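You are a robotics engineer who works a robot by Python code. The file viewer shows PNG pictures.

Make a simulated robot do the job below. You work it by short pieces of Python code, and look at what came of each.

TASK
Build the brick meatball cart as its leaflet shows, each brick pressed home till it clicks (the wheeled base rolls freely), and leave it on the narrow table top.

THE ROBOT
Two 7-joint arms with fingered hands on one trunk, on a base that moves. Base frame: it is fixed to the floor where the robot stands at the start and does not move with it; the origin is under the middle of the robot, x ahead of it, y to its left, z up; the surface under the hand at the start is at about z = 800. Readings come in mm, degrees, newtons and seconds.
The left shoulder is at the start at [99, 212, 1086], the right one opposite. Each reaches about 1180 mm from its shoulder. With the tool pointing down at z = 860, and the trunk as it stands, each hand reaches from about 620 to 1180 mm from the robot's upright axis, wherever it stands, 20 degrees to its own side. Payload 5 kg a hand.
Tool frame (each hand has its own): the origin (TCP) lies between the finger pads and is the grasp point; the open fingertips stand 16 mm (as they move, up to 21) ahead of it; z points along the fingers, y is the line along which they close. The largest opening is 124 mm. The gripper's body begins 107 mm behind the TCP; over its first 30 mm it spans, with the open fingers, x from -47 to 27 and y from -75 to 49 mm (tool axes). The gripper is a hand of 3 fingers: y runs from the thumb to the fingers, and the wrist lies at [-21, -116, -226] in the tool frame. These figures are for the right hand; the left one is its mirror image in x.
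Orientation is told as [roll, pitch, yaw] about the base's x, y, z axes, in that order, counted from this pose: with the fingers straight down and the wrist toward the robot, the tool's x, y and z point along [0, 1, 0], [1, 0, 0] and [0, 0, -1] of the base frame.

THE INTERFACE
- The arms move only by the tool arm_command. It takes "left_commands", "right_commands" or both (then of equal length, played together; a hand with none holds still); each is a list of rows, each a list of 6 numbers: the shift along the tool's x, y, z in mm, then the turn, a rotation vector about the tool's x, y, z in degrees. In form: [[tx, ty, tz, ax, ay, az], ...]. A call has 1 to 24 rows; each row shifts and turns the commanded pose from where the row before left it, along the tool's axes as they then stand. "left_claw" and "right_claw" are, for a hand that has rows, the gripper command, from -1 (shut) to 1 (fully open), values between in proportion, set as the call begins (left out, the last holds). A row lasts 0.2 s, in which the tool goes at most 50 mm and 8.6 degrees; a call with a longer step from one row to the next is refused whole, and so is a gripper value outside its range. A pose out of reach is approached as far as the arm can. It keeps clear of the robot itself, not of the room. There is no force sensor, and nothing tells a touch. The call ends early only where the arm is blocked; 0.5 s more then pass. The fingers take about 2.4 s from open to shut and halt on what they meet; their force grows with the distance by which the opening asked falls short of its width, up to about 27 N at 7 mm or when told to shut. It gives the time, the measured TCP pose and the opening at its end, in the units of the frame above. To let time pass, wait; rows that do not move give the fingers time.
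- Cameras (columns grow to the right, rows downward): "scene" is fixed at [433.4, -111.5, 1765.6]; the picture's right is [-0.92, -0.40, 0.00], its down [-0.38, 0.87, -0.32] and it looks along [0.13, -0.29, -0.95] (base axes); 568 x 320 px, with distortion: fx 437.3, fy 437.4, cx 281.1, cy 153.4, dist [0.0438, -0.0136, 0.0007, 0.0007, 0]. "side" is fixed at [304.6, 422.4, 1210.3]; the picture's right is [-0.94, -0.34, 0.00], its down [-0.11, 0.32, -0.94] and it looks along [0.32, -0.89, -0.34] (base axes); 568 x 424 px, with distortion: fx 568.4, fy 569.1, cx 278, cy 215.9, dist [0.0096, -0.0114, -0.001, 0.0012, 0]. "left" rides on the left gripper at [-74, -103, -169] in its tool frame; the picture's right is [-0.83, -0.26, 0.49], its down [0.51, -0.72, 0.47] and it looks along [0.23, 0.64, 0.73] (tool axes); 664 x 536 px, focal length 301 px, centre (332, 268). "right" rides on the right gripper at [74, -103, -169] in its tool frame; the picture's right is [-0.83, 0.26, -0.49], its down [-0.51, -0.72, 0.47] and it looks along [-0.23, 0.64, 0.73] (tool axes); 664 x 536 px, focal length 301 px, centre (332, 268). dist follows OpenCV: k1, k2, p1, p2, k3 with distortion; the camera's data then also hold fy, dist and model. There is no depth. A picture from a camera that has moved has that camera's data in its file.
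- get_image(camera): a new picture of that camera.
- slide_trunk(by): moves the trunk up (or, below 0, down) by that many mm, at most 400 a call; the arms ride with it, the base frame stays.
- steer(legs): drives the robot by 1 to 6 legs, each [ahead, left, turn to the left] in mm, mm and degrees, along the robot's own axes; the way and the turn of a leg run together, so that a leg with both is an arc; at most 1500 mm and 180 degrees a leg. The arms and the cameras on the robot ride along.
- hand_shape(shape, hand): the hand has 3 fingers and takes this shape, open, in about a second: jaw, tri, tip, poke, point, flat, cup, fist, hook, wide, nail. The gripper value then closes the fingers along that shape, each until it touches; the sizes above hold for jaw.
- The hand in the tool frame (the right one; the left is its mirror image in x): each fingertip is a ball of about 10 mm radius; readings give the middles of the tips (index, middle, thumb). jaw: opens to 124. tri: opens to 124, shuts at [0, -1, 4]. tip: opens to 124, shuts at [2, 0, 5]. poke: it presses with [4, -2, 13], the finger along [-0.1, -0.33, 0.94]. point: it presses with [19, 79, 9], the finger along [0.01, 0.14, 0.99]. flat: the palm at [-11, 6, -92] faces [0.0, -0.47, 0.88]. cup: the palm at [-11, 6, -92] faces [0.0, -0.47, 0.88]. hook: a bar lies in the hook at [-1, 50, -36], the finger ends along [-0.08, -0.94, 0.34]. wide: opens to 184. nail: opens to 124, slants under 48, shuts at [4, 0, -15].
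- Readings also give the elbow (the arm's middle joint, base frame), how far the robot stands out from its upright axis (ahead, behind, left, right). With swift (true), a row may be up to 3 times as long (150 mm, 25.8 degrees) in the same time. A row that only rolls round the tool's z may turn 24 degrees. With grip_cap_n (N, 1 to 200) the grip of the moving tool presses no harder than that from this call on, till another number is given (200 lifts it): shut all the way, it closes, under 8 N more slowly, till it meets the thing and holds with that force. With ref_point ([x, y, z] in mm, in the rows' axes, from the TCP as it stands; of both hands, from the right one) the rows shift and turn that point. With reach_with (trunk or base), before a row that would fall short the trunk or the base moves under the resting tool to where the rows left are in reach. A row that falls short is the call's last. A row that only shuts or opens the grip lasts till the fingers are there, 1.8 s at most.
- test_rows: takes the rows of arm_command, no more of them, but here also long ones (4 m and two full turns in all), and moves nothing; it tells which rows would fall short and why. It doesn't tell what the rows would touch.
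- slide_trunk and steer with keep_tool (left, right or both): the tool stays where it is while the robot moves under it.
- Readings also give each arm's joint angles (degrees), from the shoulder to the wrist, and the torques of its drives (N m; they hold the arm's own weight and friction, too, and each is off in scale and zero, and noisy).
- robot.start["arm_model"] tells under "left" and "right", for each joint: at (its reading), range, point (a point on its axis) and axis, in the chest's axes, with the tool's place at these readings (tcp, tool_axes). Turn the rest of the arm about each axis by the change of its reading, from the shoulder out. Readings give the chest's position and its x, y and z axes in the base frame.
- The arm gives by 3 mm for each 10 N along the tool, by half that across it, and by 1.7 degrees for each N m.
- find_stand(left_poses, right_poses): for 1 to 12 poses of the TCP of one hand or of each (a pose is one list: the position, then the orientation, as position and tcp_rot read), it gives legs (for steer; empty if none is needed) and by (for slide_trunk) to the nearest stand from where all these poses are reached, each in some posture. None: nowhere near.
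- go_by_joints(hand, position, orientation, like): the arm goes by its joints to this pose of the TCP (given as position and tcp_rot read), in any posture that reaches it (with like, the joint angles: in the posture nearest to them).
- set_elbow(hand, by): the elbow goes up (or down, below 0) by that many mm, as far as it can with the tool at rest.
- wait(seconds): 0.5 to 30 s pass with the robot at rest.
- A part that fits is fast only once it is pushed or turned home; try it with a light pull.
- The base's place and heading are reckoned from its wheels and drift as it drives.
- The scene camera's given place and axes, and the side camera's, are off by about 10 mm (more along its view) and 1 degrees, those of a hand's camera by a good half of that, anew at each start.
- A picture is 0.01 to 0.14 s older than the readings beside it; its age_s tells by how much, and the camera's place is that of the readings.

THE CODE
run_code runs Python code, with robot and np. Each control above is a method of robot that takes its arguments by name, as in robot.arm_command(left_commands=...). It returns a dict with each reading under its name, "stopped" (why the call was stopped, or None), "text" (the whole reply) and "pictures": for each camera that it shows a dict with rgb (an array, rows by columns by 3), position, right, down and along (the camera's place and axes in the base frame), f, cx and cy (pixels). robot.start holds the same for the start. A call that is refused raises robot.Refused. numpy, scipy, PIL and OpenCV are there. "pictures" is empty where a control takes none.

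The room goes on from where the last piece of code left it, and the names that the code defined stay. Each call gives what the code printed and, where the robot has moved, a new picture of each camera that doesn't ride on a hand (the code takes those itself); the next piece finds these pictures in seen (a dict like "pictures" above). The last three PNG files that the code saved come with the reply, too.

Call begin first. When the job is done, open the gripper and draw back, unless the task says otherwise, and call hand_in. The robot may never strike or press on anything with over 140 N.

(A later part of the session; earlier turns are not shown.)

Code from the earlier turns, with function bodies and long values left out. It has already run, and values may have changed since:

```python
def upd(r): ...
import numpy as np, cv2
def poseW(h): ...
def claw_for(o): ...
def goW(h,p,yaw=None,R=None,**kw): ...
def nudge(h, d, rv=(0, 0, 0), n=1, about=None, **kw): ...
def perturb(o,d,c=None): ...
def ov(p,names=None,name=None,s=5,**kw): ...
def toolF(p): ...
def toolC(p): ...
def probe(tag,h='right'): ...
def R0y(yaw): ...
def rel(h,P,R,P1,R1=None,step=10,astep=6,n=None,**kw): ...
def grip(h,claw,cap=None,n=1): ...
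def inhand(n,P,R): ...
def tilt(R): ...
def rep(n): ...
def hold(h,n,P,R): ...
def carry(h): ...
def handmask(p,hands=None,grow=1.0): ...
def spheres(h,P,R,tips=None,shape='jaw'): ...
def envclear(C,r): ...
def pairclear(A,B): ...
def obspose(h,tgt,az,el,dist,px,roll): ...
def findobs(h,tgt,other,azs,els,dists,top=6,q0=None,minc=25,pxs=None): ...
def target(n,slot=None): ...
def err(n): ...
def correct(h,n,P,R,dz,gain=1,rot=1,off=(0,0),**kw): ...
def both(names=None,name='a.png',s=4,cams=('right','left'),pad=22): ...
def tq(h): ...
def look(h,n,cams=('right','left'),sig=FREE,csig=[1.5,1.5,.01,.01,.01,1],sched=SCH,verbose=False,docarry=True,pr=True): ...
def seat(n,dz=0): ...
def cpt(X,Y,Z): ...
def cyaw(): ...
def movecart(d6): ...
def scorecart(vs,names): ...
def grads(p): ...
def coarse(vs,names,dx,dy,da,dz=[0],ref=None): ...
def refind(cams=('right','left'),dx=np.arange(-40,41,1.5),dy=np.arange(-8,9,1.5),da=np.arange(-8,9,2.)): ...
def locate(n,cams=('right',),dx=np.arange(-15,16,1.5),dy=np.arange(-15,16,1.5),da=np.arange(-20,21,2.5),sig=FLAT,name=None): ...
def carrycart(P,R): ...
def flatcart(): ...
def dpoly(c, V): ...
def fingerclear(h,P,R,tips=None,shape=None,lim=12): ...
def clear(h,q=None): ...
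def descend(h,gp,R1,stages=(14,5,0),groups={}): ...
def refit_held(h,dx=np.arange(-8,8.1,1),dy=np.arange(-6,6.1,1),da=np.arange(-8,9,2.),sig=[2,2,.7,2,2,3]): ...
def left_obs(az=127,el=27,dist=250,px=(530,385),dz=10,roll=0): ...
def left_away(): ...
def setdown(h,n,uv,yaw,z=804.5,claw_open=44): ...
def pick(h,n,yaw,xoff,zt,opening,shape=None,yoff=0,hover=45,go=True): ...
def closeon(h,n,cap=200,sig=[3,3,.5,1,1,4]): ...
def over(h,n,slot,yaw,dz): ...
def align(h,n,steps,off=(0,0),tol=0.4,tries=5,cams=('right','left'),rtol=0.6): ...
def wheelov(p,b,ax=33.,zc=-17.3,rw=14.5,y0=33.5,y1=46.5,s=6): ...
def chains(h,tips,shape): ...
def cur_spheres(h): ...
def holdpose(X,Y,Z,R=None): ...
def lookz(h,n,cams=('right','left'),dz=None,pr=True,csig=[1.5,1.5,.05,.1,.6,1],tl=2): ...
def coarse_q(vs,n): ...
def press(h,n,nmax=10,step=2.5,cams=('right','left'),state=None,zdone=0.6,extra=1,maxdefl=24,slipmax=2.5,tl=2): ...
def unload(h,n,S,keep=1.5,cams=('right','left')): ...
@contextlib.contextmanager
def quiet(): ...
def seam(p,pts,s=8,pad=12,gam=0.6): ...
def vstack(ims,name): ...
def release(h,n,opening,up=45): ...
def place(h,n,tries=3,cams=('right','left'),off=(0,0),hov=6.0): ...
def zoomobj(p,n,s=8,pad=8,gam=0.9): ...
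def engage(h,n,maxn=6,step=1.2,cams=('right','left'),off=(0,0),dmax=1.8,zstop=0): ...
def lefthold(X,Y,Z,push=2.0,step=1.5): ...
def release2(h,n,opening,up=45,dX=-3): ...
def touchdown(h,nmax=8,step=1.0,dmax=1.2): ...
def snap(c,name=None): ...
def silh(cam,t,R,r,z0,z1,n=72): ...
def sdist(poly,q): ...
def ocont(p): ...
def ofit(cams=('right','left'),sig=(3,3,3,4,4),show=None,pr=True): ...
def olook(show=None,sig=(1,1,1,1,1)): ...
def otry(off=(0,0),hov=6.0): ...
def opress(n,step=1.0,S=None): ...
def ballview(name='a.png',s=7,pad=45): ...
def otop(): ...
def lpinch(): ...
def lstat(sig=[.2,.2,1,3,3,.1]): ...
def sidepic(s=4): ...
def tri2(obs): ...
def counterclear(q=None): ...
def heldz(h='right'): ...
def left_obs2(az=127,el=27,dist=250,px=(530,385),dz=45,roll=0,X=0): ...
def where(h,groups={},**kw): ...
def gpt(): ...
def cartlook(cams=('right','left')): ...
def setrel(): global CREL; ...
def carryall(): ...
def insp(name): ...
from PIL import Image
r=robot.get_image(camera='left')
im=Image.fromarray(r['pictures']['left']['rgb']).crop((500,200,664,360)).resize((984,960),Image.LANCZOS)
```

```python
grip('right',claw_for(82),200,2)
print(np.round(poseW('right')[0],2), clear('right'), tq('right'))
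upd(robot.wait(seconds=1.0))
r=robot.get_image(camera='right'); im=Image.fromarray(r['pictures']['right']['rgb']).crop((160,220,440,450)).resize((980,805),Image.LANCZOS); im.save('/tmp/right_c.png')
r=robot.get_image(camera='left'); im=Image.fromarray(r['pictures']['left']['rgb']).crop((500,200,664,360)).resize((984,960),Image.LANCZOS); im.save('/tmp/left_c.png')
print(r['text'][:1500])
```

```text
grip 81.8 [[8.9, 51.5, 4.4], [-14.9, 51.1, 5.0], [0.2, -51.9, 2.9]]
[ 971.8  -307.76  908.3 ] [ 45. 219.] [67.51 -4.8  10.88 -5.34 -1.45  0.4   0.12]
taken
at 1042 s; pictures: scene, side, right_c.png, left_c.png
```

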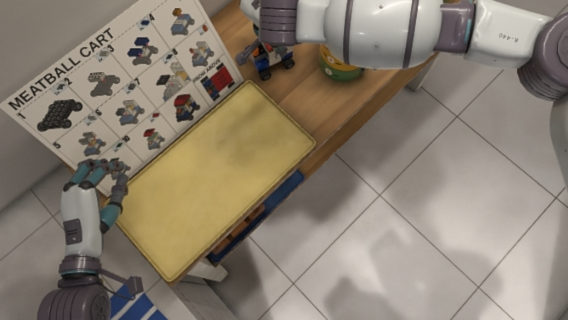

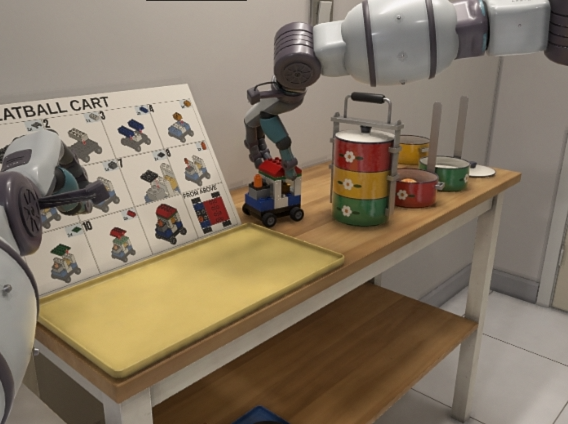

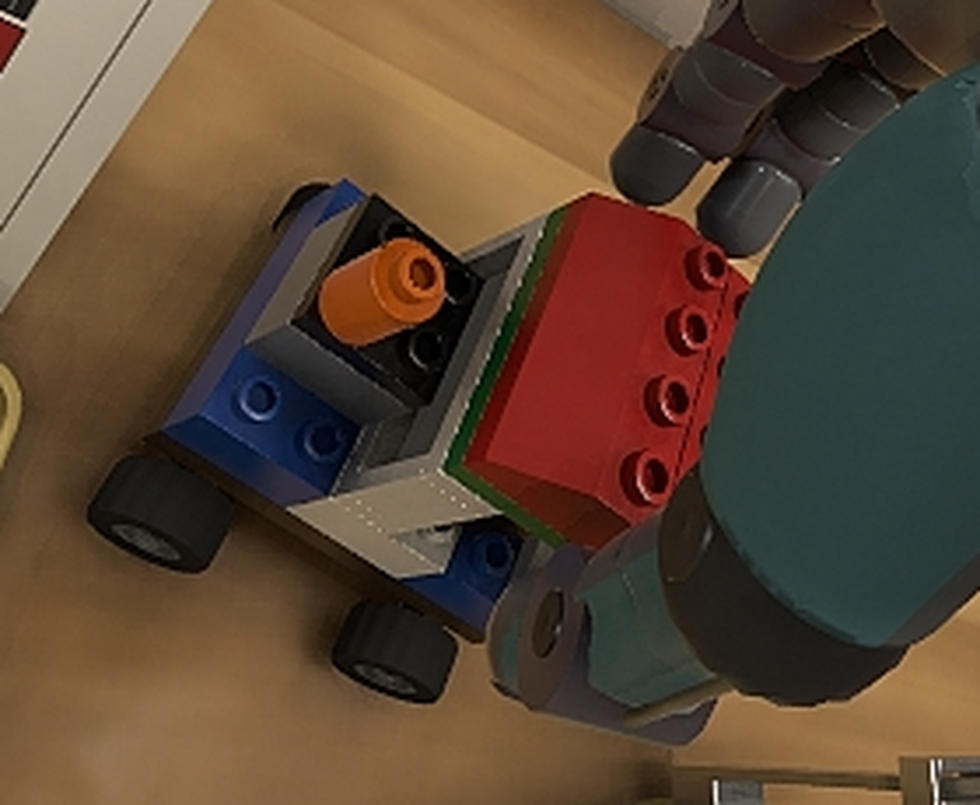

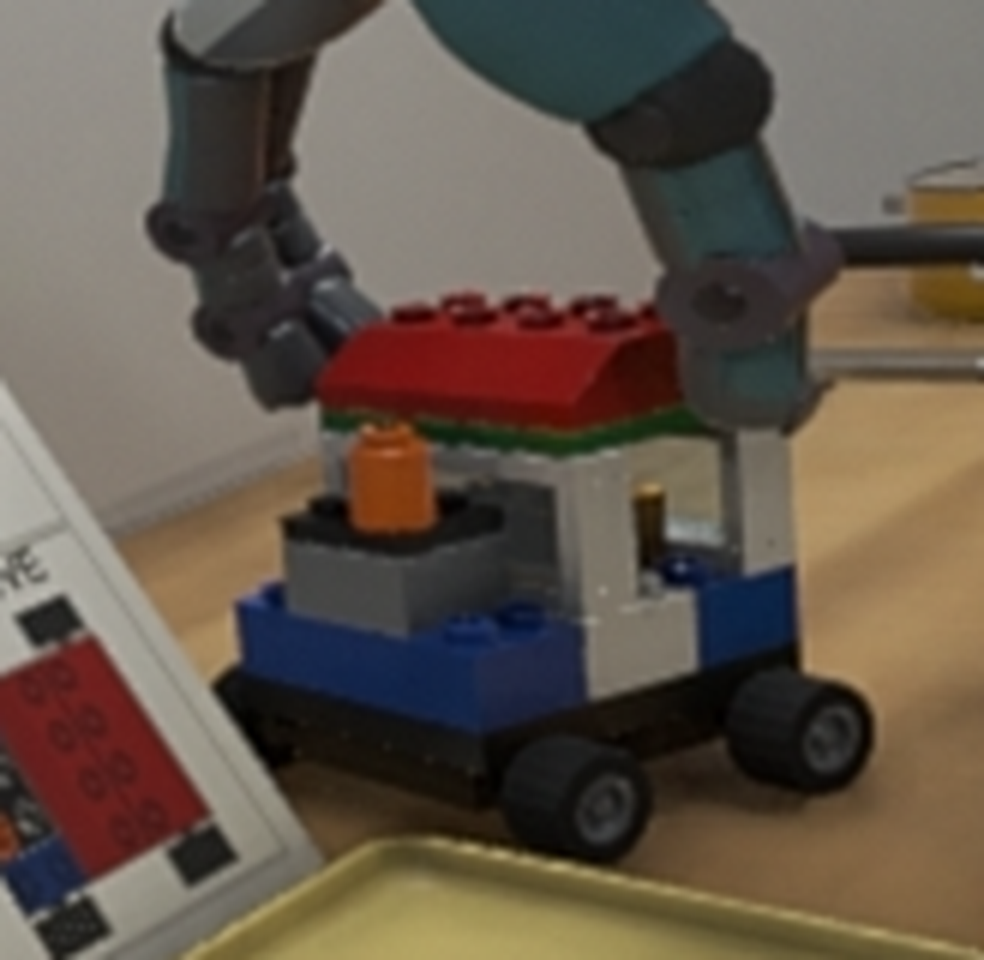

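```python
nudge('right',[0,0,30],n=4)
print(np.round(poseW('right')[0],2), clear('right'), tq('right'))
nudge('right',[0,0,50],n=4)
print(np.round(poseW('right')[0],2), clear('right'), tq('right'))
r=robot.get_image(camera='right'); Image.fromarray(r['pictures']['right']['rgb']).save('/tmp/right_now.png')
r=robot.get_image(camera='left'); im=Image.fromarray(r['pictures']['left']['rgb']).crop((500,200,664,360)).resize((984,960),Image.LANCZOS); im.save('/tmp/left_c.png')
```

```text
[ 972.43 -307.71  937.1 ] [ 65. 249.] [68.11 -5.27 12.27 -5.38 -1.46  0.36  0.19]
[ 971.8  -307.76  987.4 ] [ 93. 284.] [68.29 -6.96 12.12 -6.21 -1.41  0.47  0.04]
at 1045 s; pictures: scene, side, right_now.png, left_c.png
```

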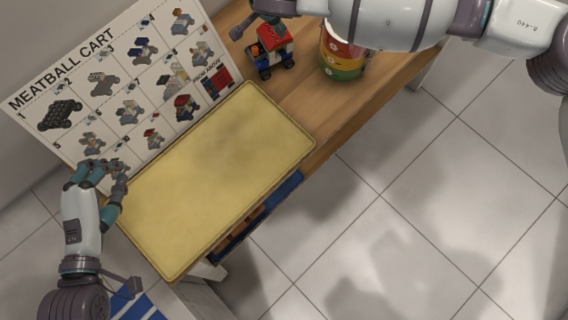

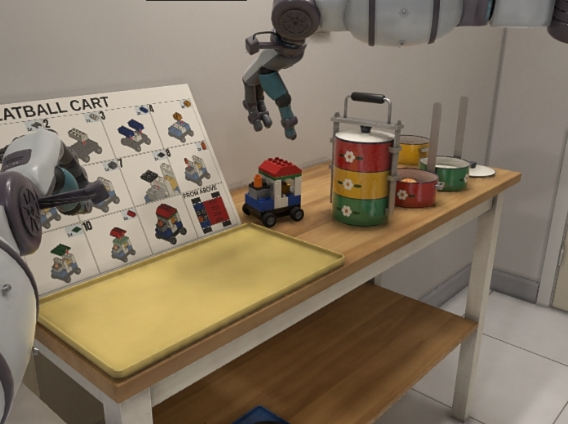

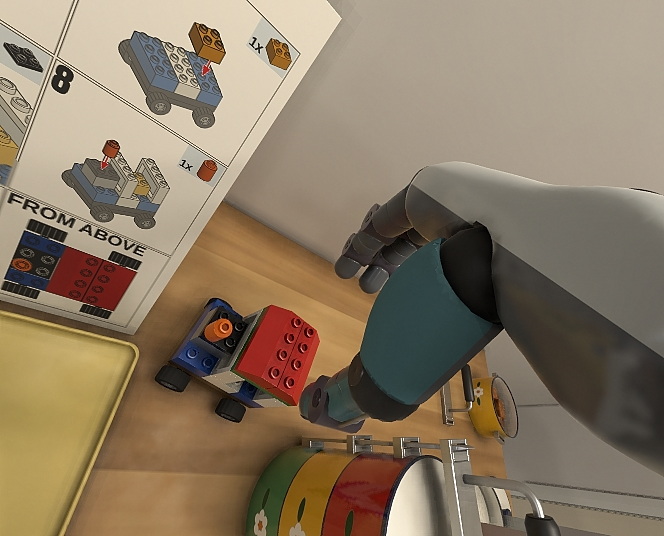

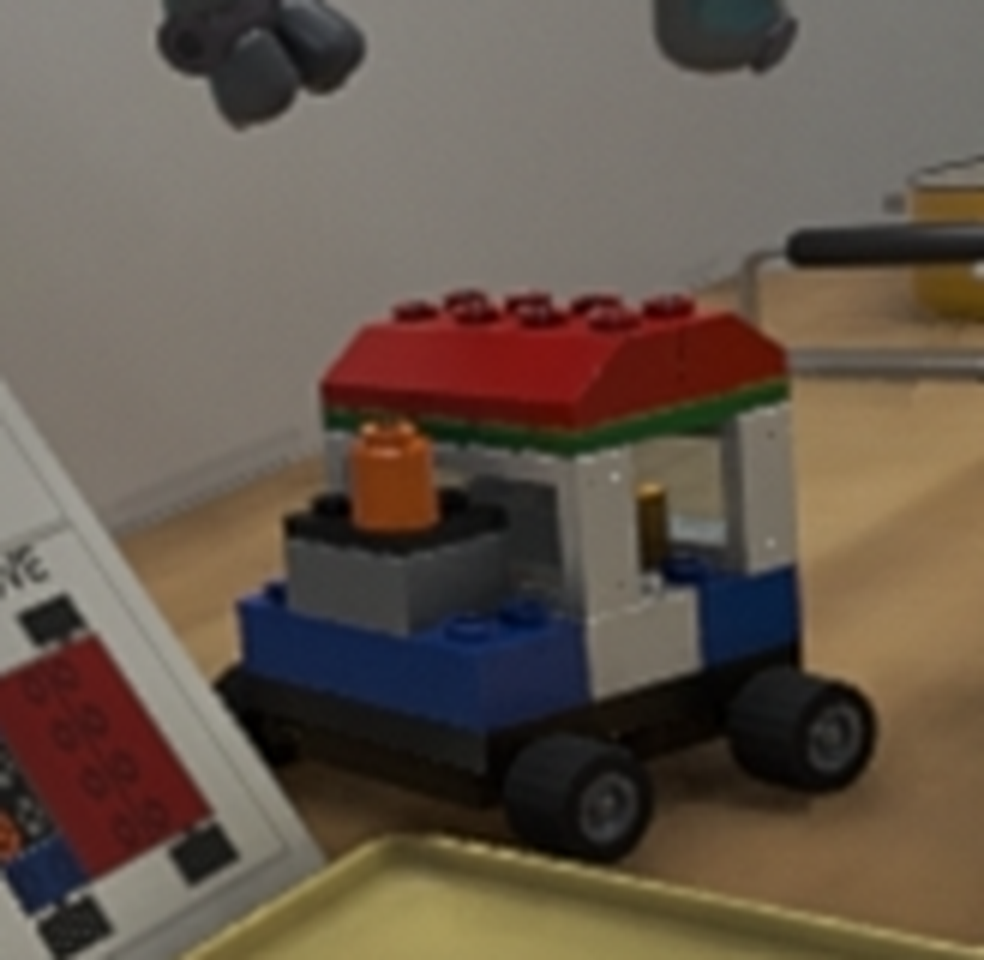

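```python
p,R=poseW('right')
goW('right',np.array([935,-250,1030.]),R=R)
print(np.round(poseW('right')[0],2), clear('right'), pairclear(cur_spheres('left'),cur_spheres('right')))
goW('right',np.array([860,-170,1050.]),R=R)
print(np.round(poseW('right')[0],2), clear('right'), pairclear(cur_spheres('left'),cur_spheres('right')))
r=robot.get_image(camera='right'); Image.fromarray(r['pictures']['right']['rgb']).save('/tmp/right_now.png')
r=robot.get_image(camera='left'); L0=r['pictures']['left']['rgb'].copy(); im=Image.fromarray(L0).crop((500,200,664,360)).resize((984,960),Image.LANCZOS); im.save('/tmp/left_c.png')
```

```text
[ 934.42 -249.82 1029.9 ] [149. 320.] 281.648573603633
[ 858.86 -168.12 1050.6 ] [210. 344.] 248.12823919534821
at 1047 s; pictures: scene, side, right_now.png, left_c.png
```

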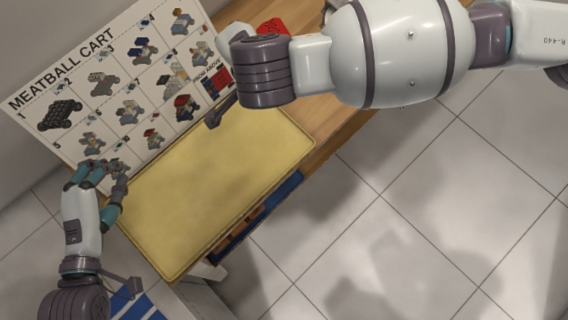

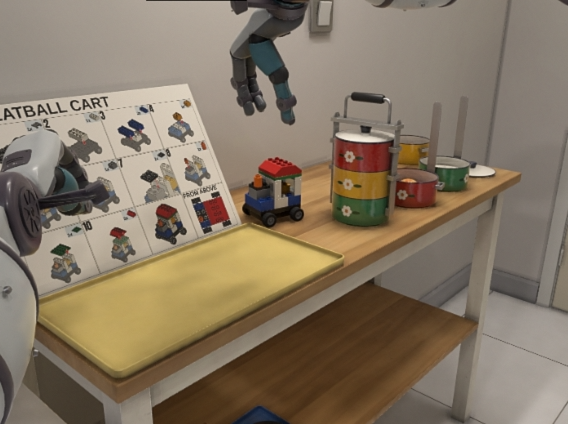

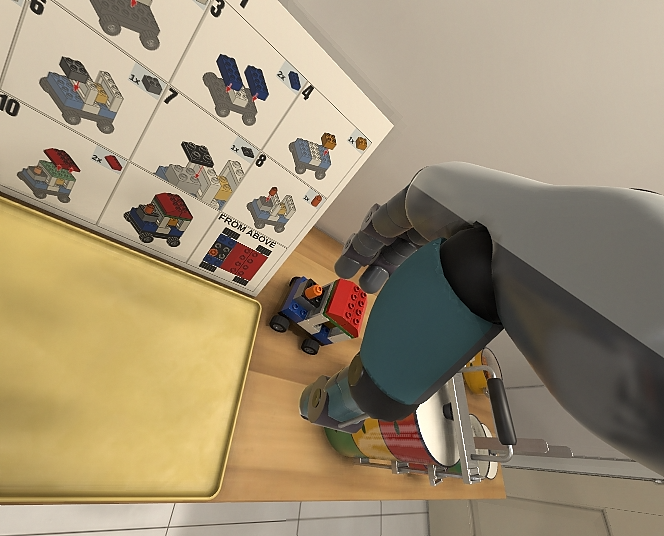

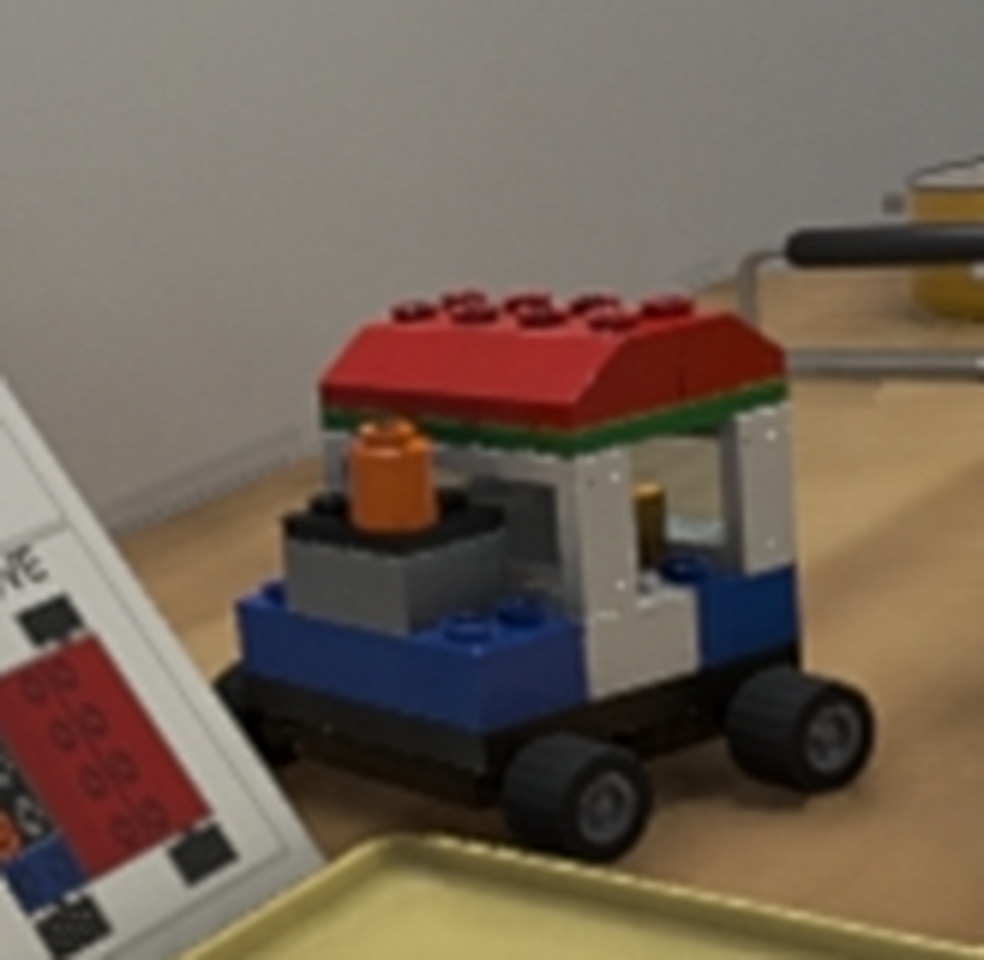

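```python
grip('right',1.0,200,2)
A=robot.get_image(camera='side')['pictures']['side']['rgb'].copy()
upd(robot.wait(seconds=10))
B=robot.get_image(camera='side')['pictures']['side']['rgb'].copy()
L1=robot.get_image(camera='left')['pictures']['left']['rgb'].copy()
import cv2
def sh(a,b,box):
    x0,y0,x1,y1=box
    ga=cv2.cvtColor(a[y0:y1,x0:x1],cv2.COLOR_RGB2GRAY).astype(np.float32); gb=cv2.cvtColor(b[y0:y1,x0:x1],cv2.COLOR_RGB2GRAY).astype(np.float32)
    W=np.eye(2,3,dtype=np.float32)
    cc,W=cv2.findTransformECC(ga,gb,W,cv2.MOTION_TRANSLATION)
    return round(cc,4),np.round(W[:,2],3)
print(sh(A,B,(240,152,310,230)), sh(L0,L1,(535,245,650,345)), sh(L0,L1,(400,230,520,380)))
print(poseW('left')[0], counterclear())
import dis
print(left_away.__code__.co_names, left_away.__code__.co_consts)
Image.fromarray(B).crop((200,130,420,260)).resize((1100,650),Image.LANCZOS).save('/tmp/side_c.png')
```

```text
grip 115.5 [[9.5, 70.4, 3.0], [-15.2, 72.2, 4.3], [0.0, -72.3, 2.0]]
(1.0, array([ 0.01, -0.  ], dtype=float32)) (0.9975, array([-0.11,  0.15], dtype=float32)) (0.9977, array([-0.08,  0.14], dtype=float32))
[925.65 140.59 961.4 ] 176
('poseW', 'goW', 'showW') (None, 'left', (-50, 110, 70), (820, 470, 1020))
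at 1064 s; pictures: scene, side, side_c.png
```

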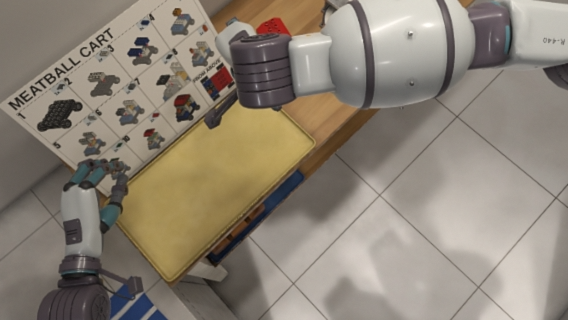

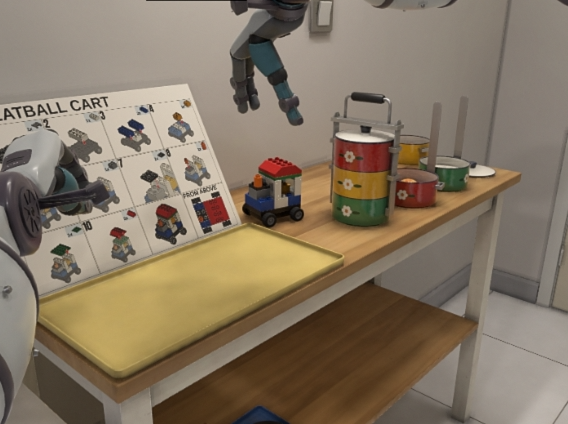

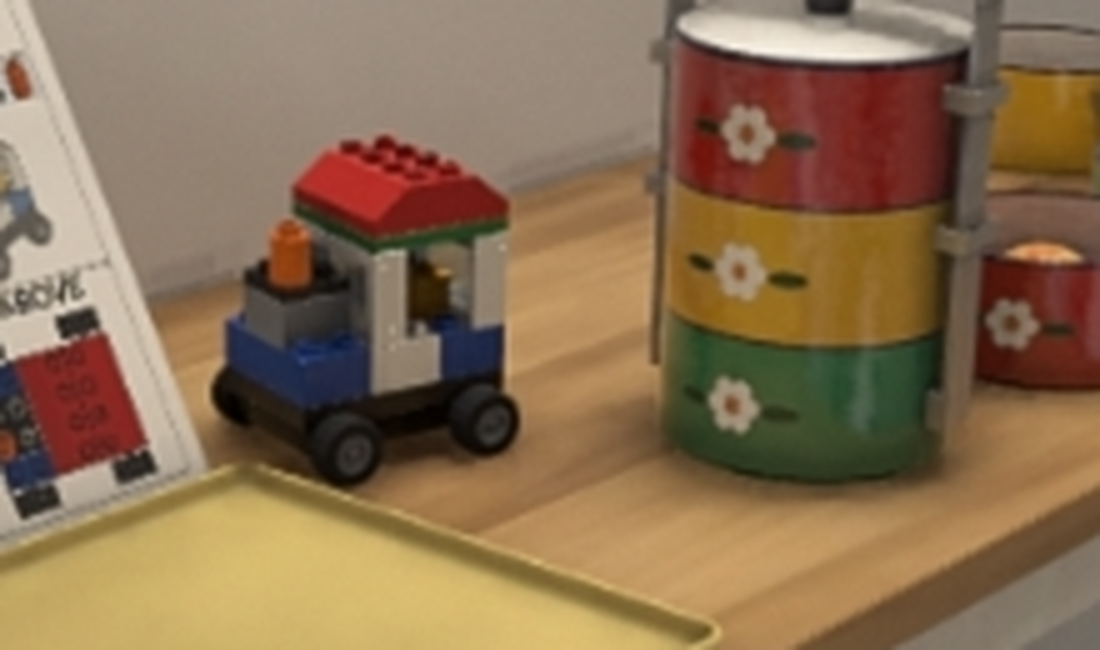

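```python
p,R=poseW('left')
goW('left',p+np.array([-40,50,50.]),R=R)
print(np.round(poseW('left')[0],1), counterclear())
if counterclear()>100:
    goW('left',p+np.array([-70,120,90.]),R=R)
    print(np.round(poseW('left')[0],1), counterclear())
grip('left',1.0,200,2)
p,R=poseW('right')
goW('right',np.array([790,-130,1070.]),R=R)
print(np.round(poseW('right')[0],2), clear('right'), pairclear(cur_spheres('left'),cur_spheres('right')))
upd(robot.wait(seconds=1))
for c in ('right','left'):
    Image.fromarray(robot.get_image(camera=c)['pictures'][c]['rgb']).save(f'/tmp/{c}_now.png')
C=robot.get_image(camera='side')['pictures']['side']['rgb'].copy()
print(sh(A,C,(240,152,310,230)))
```

```text
[ 884.6  189.7 1012.4] 201
[ 856.   260.3 1051.1] 222
 grip 120.1 [[-9.2, 70.9, 4.2], [15.4, 70.6, 5.0], [0.1, -73.9, 2.5]]
[ 790.07 -129.89 1070.1 ] [254. 381.] 281.3103492349602
(0.9987, array([0.  , 0.04], dtype=float32))
at 1073 s; pictures: scene, side, right_now.png, left_now.png
```

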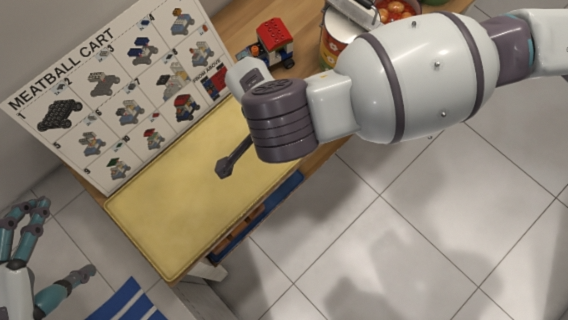

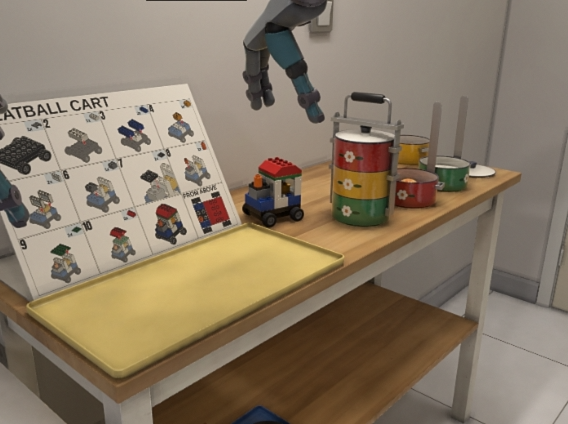

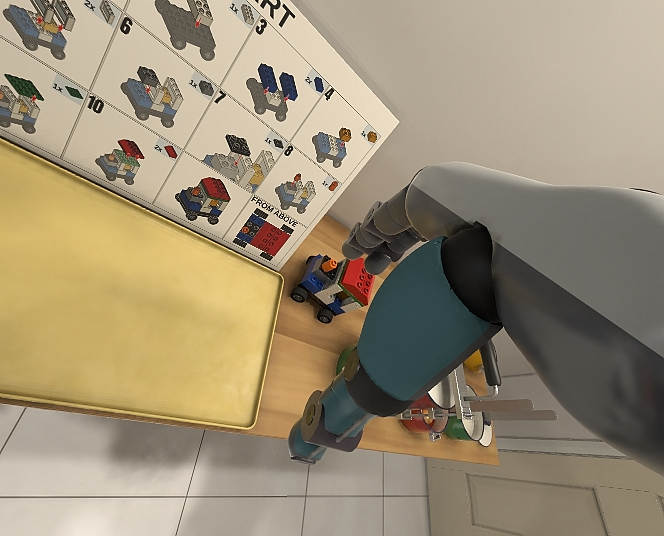

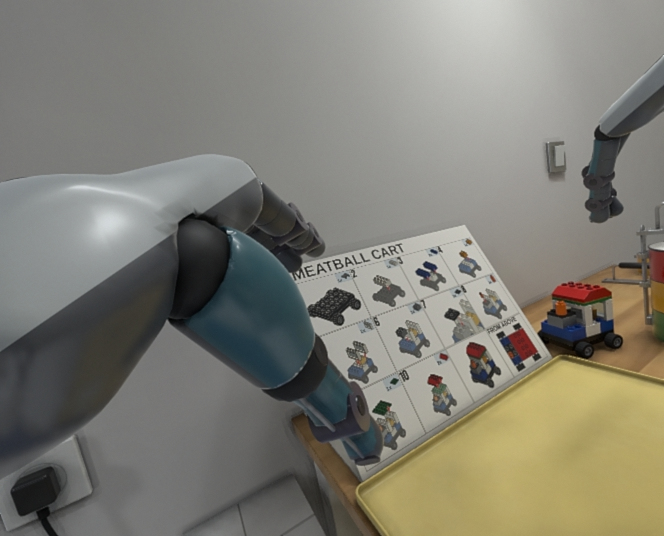

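Request:
hand_in()

```text
Handed in.
```

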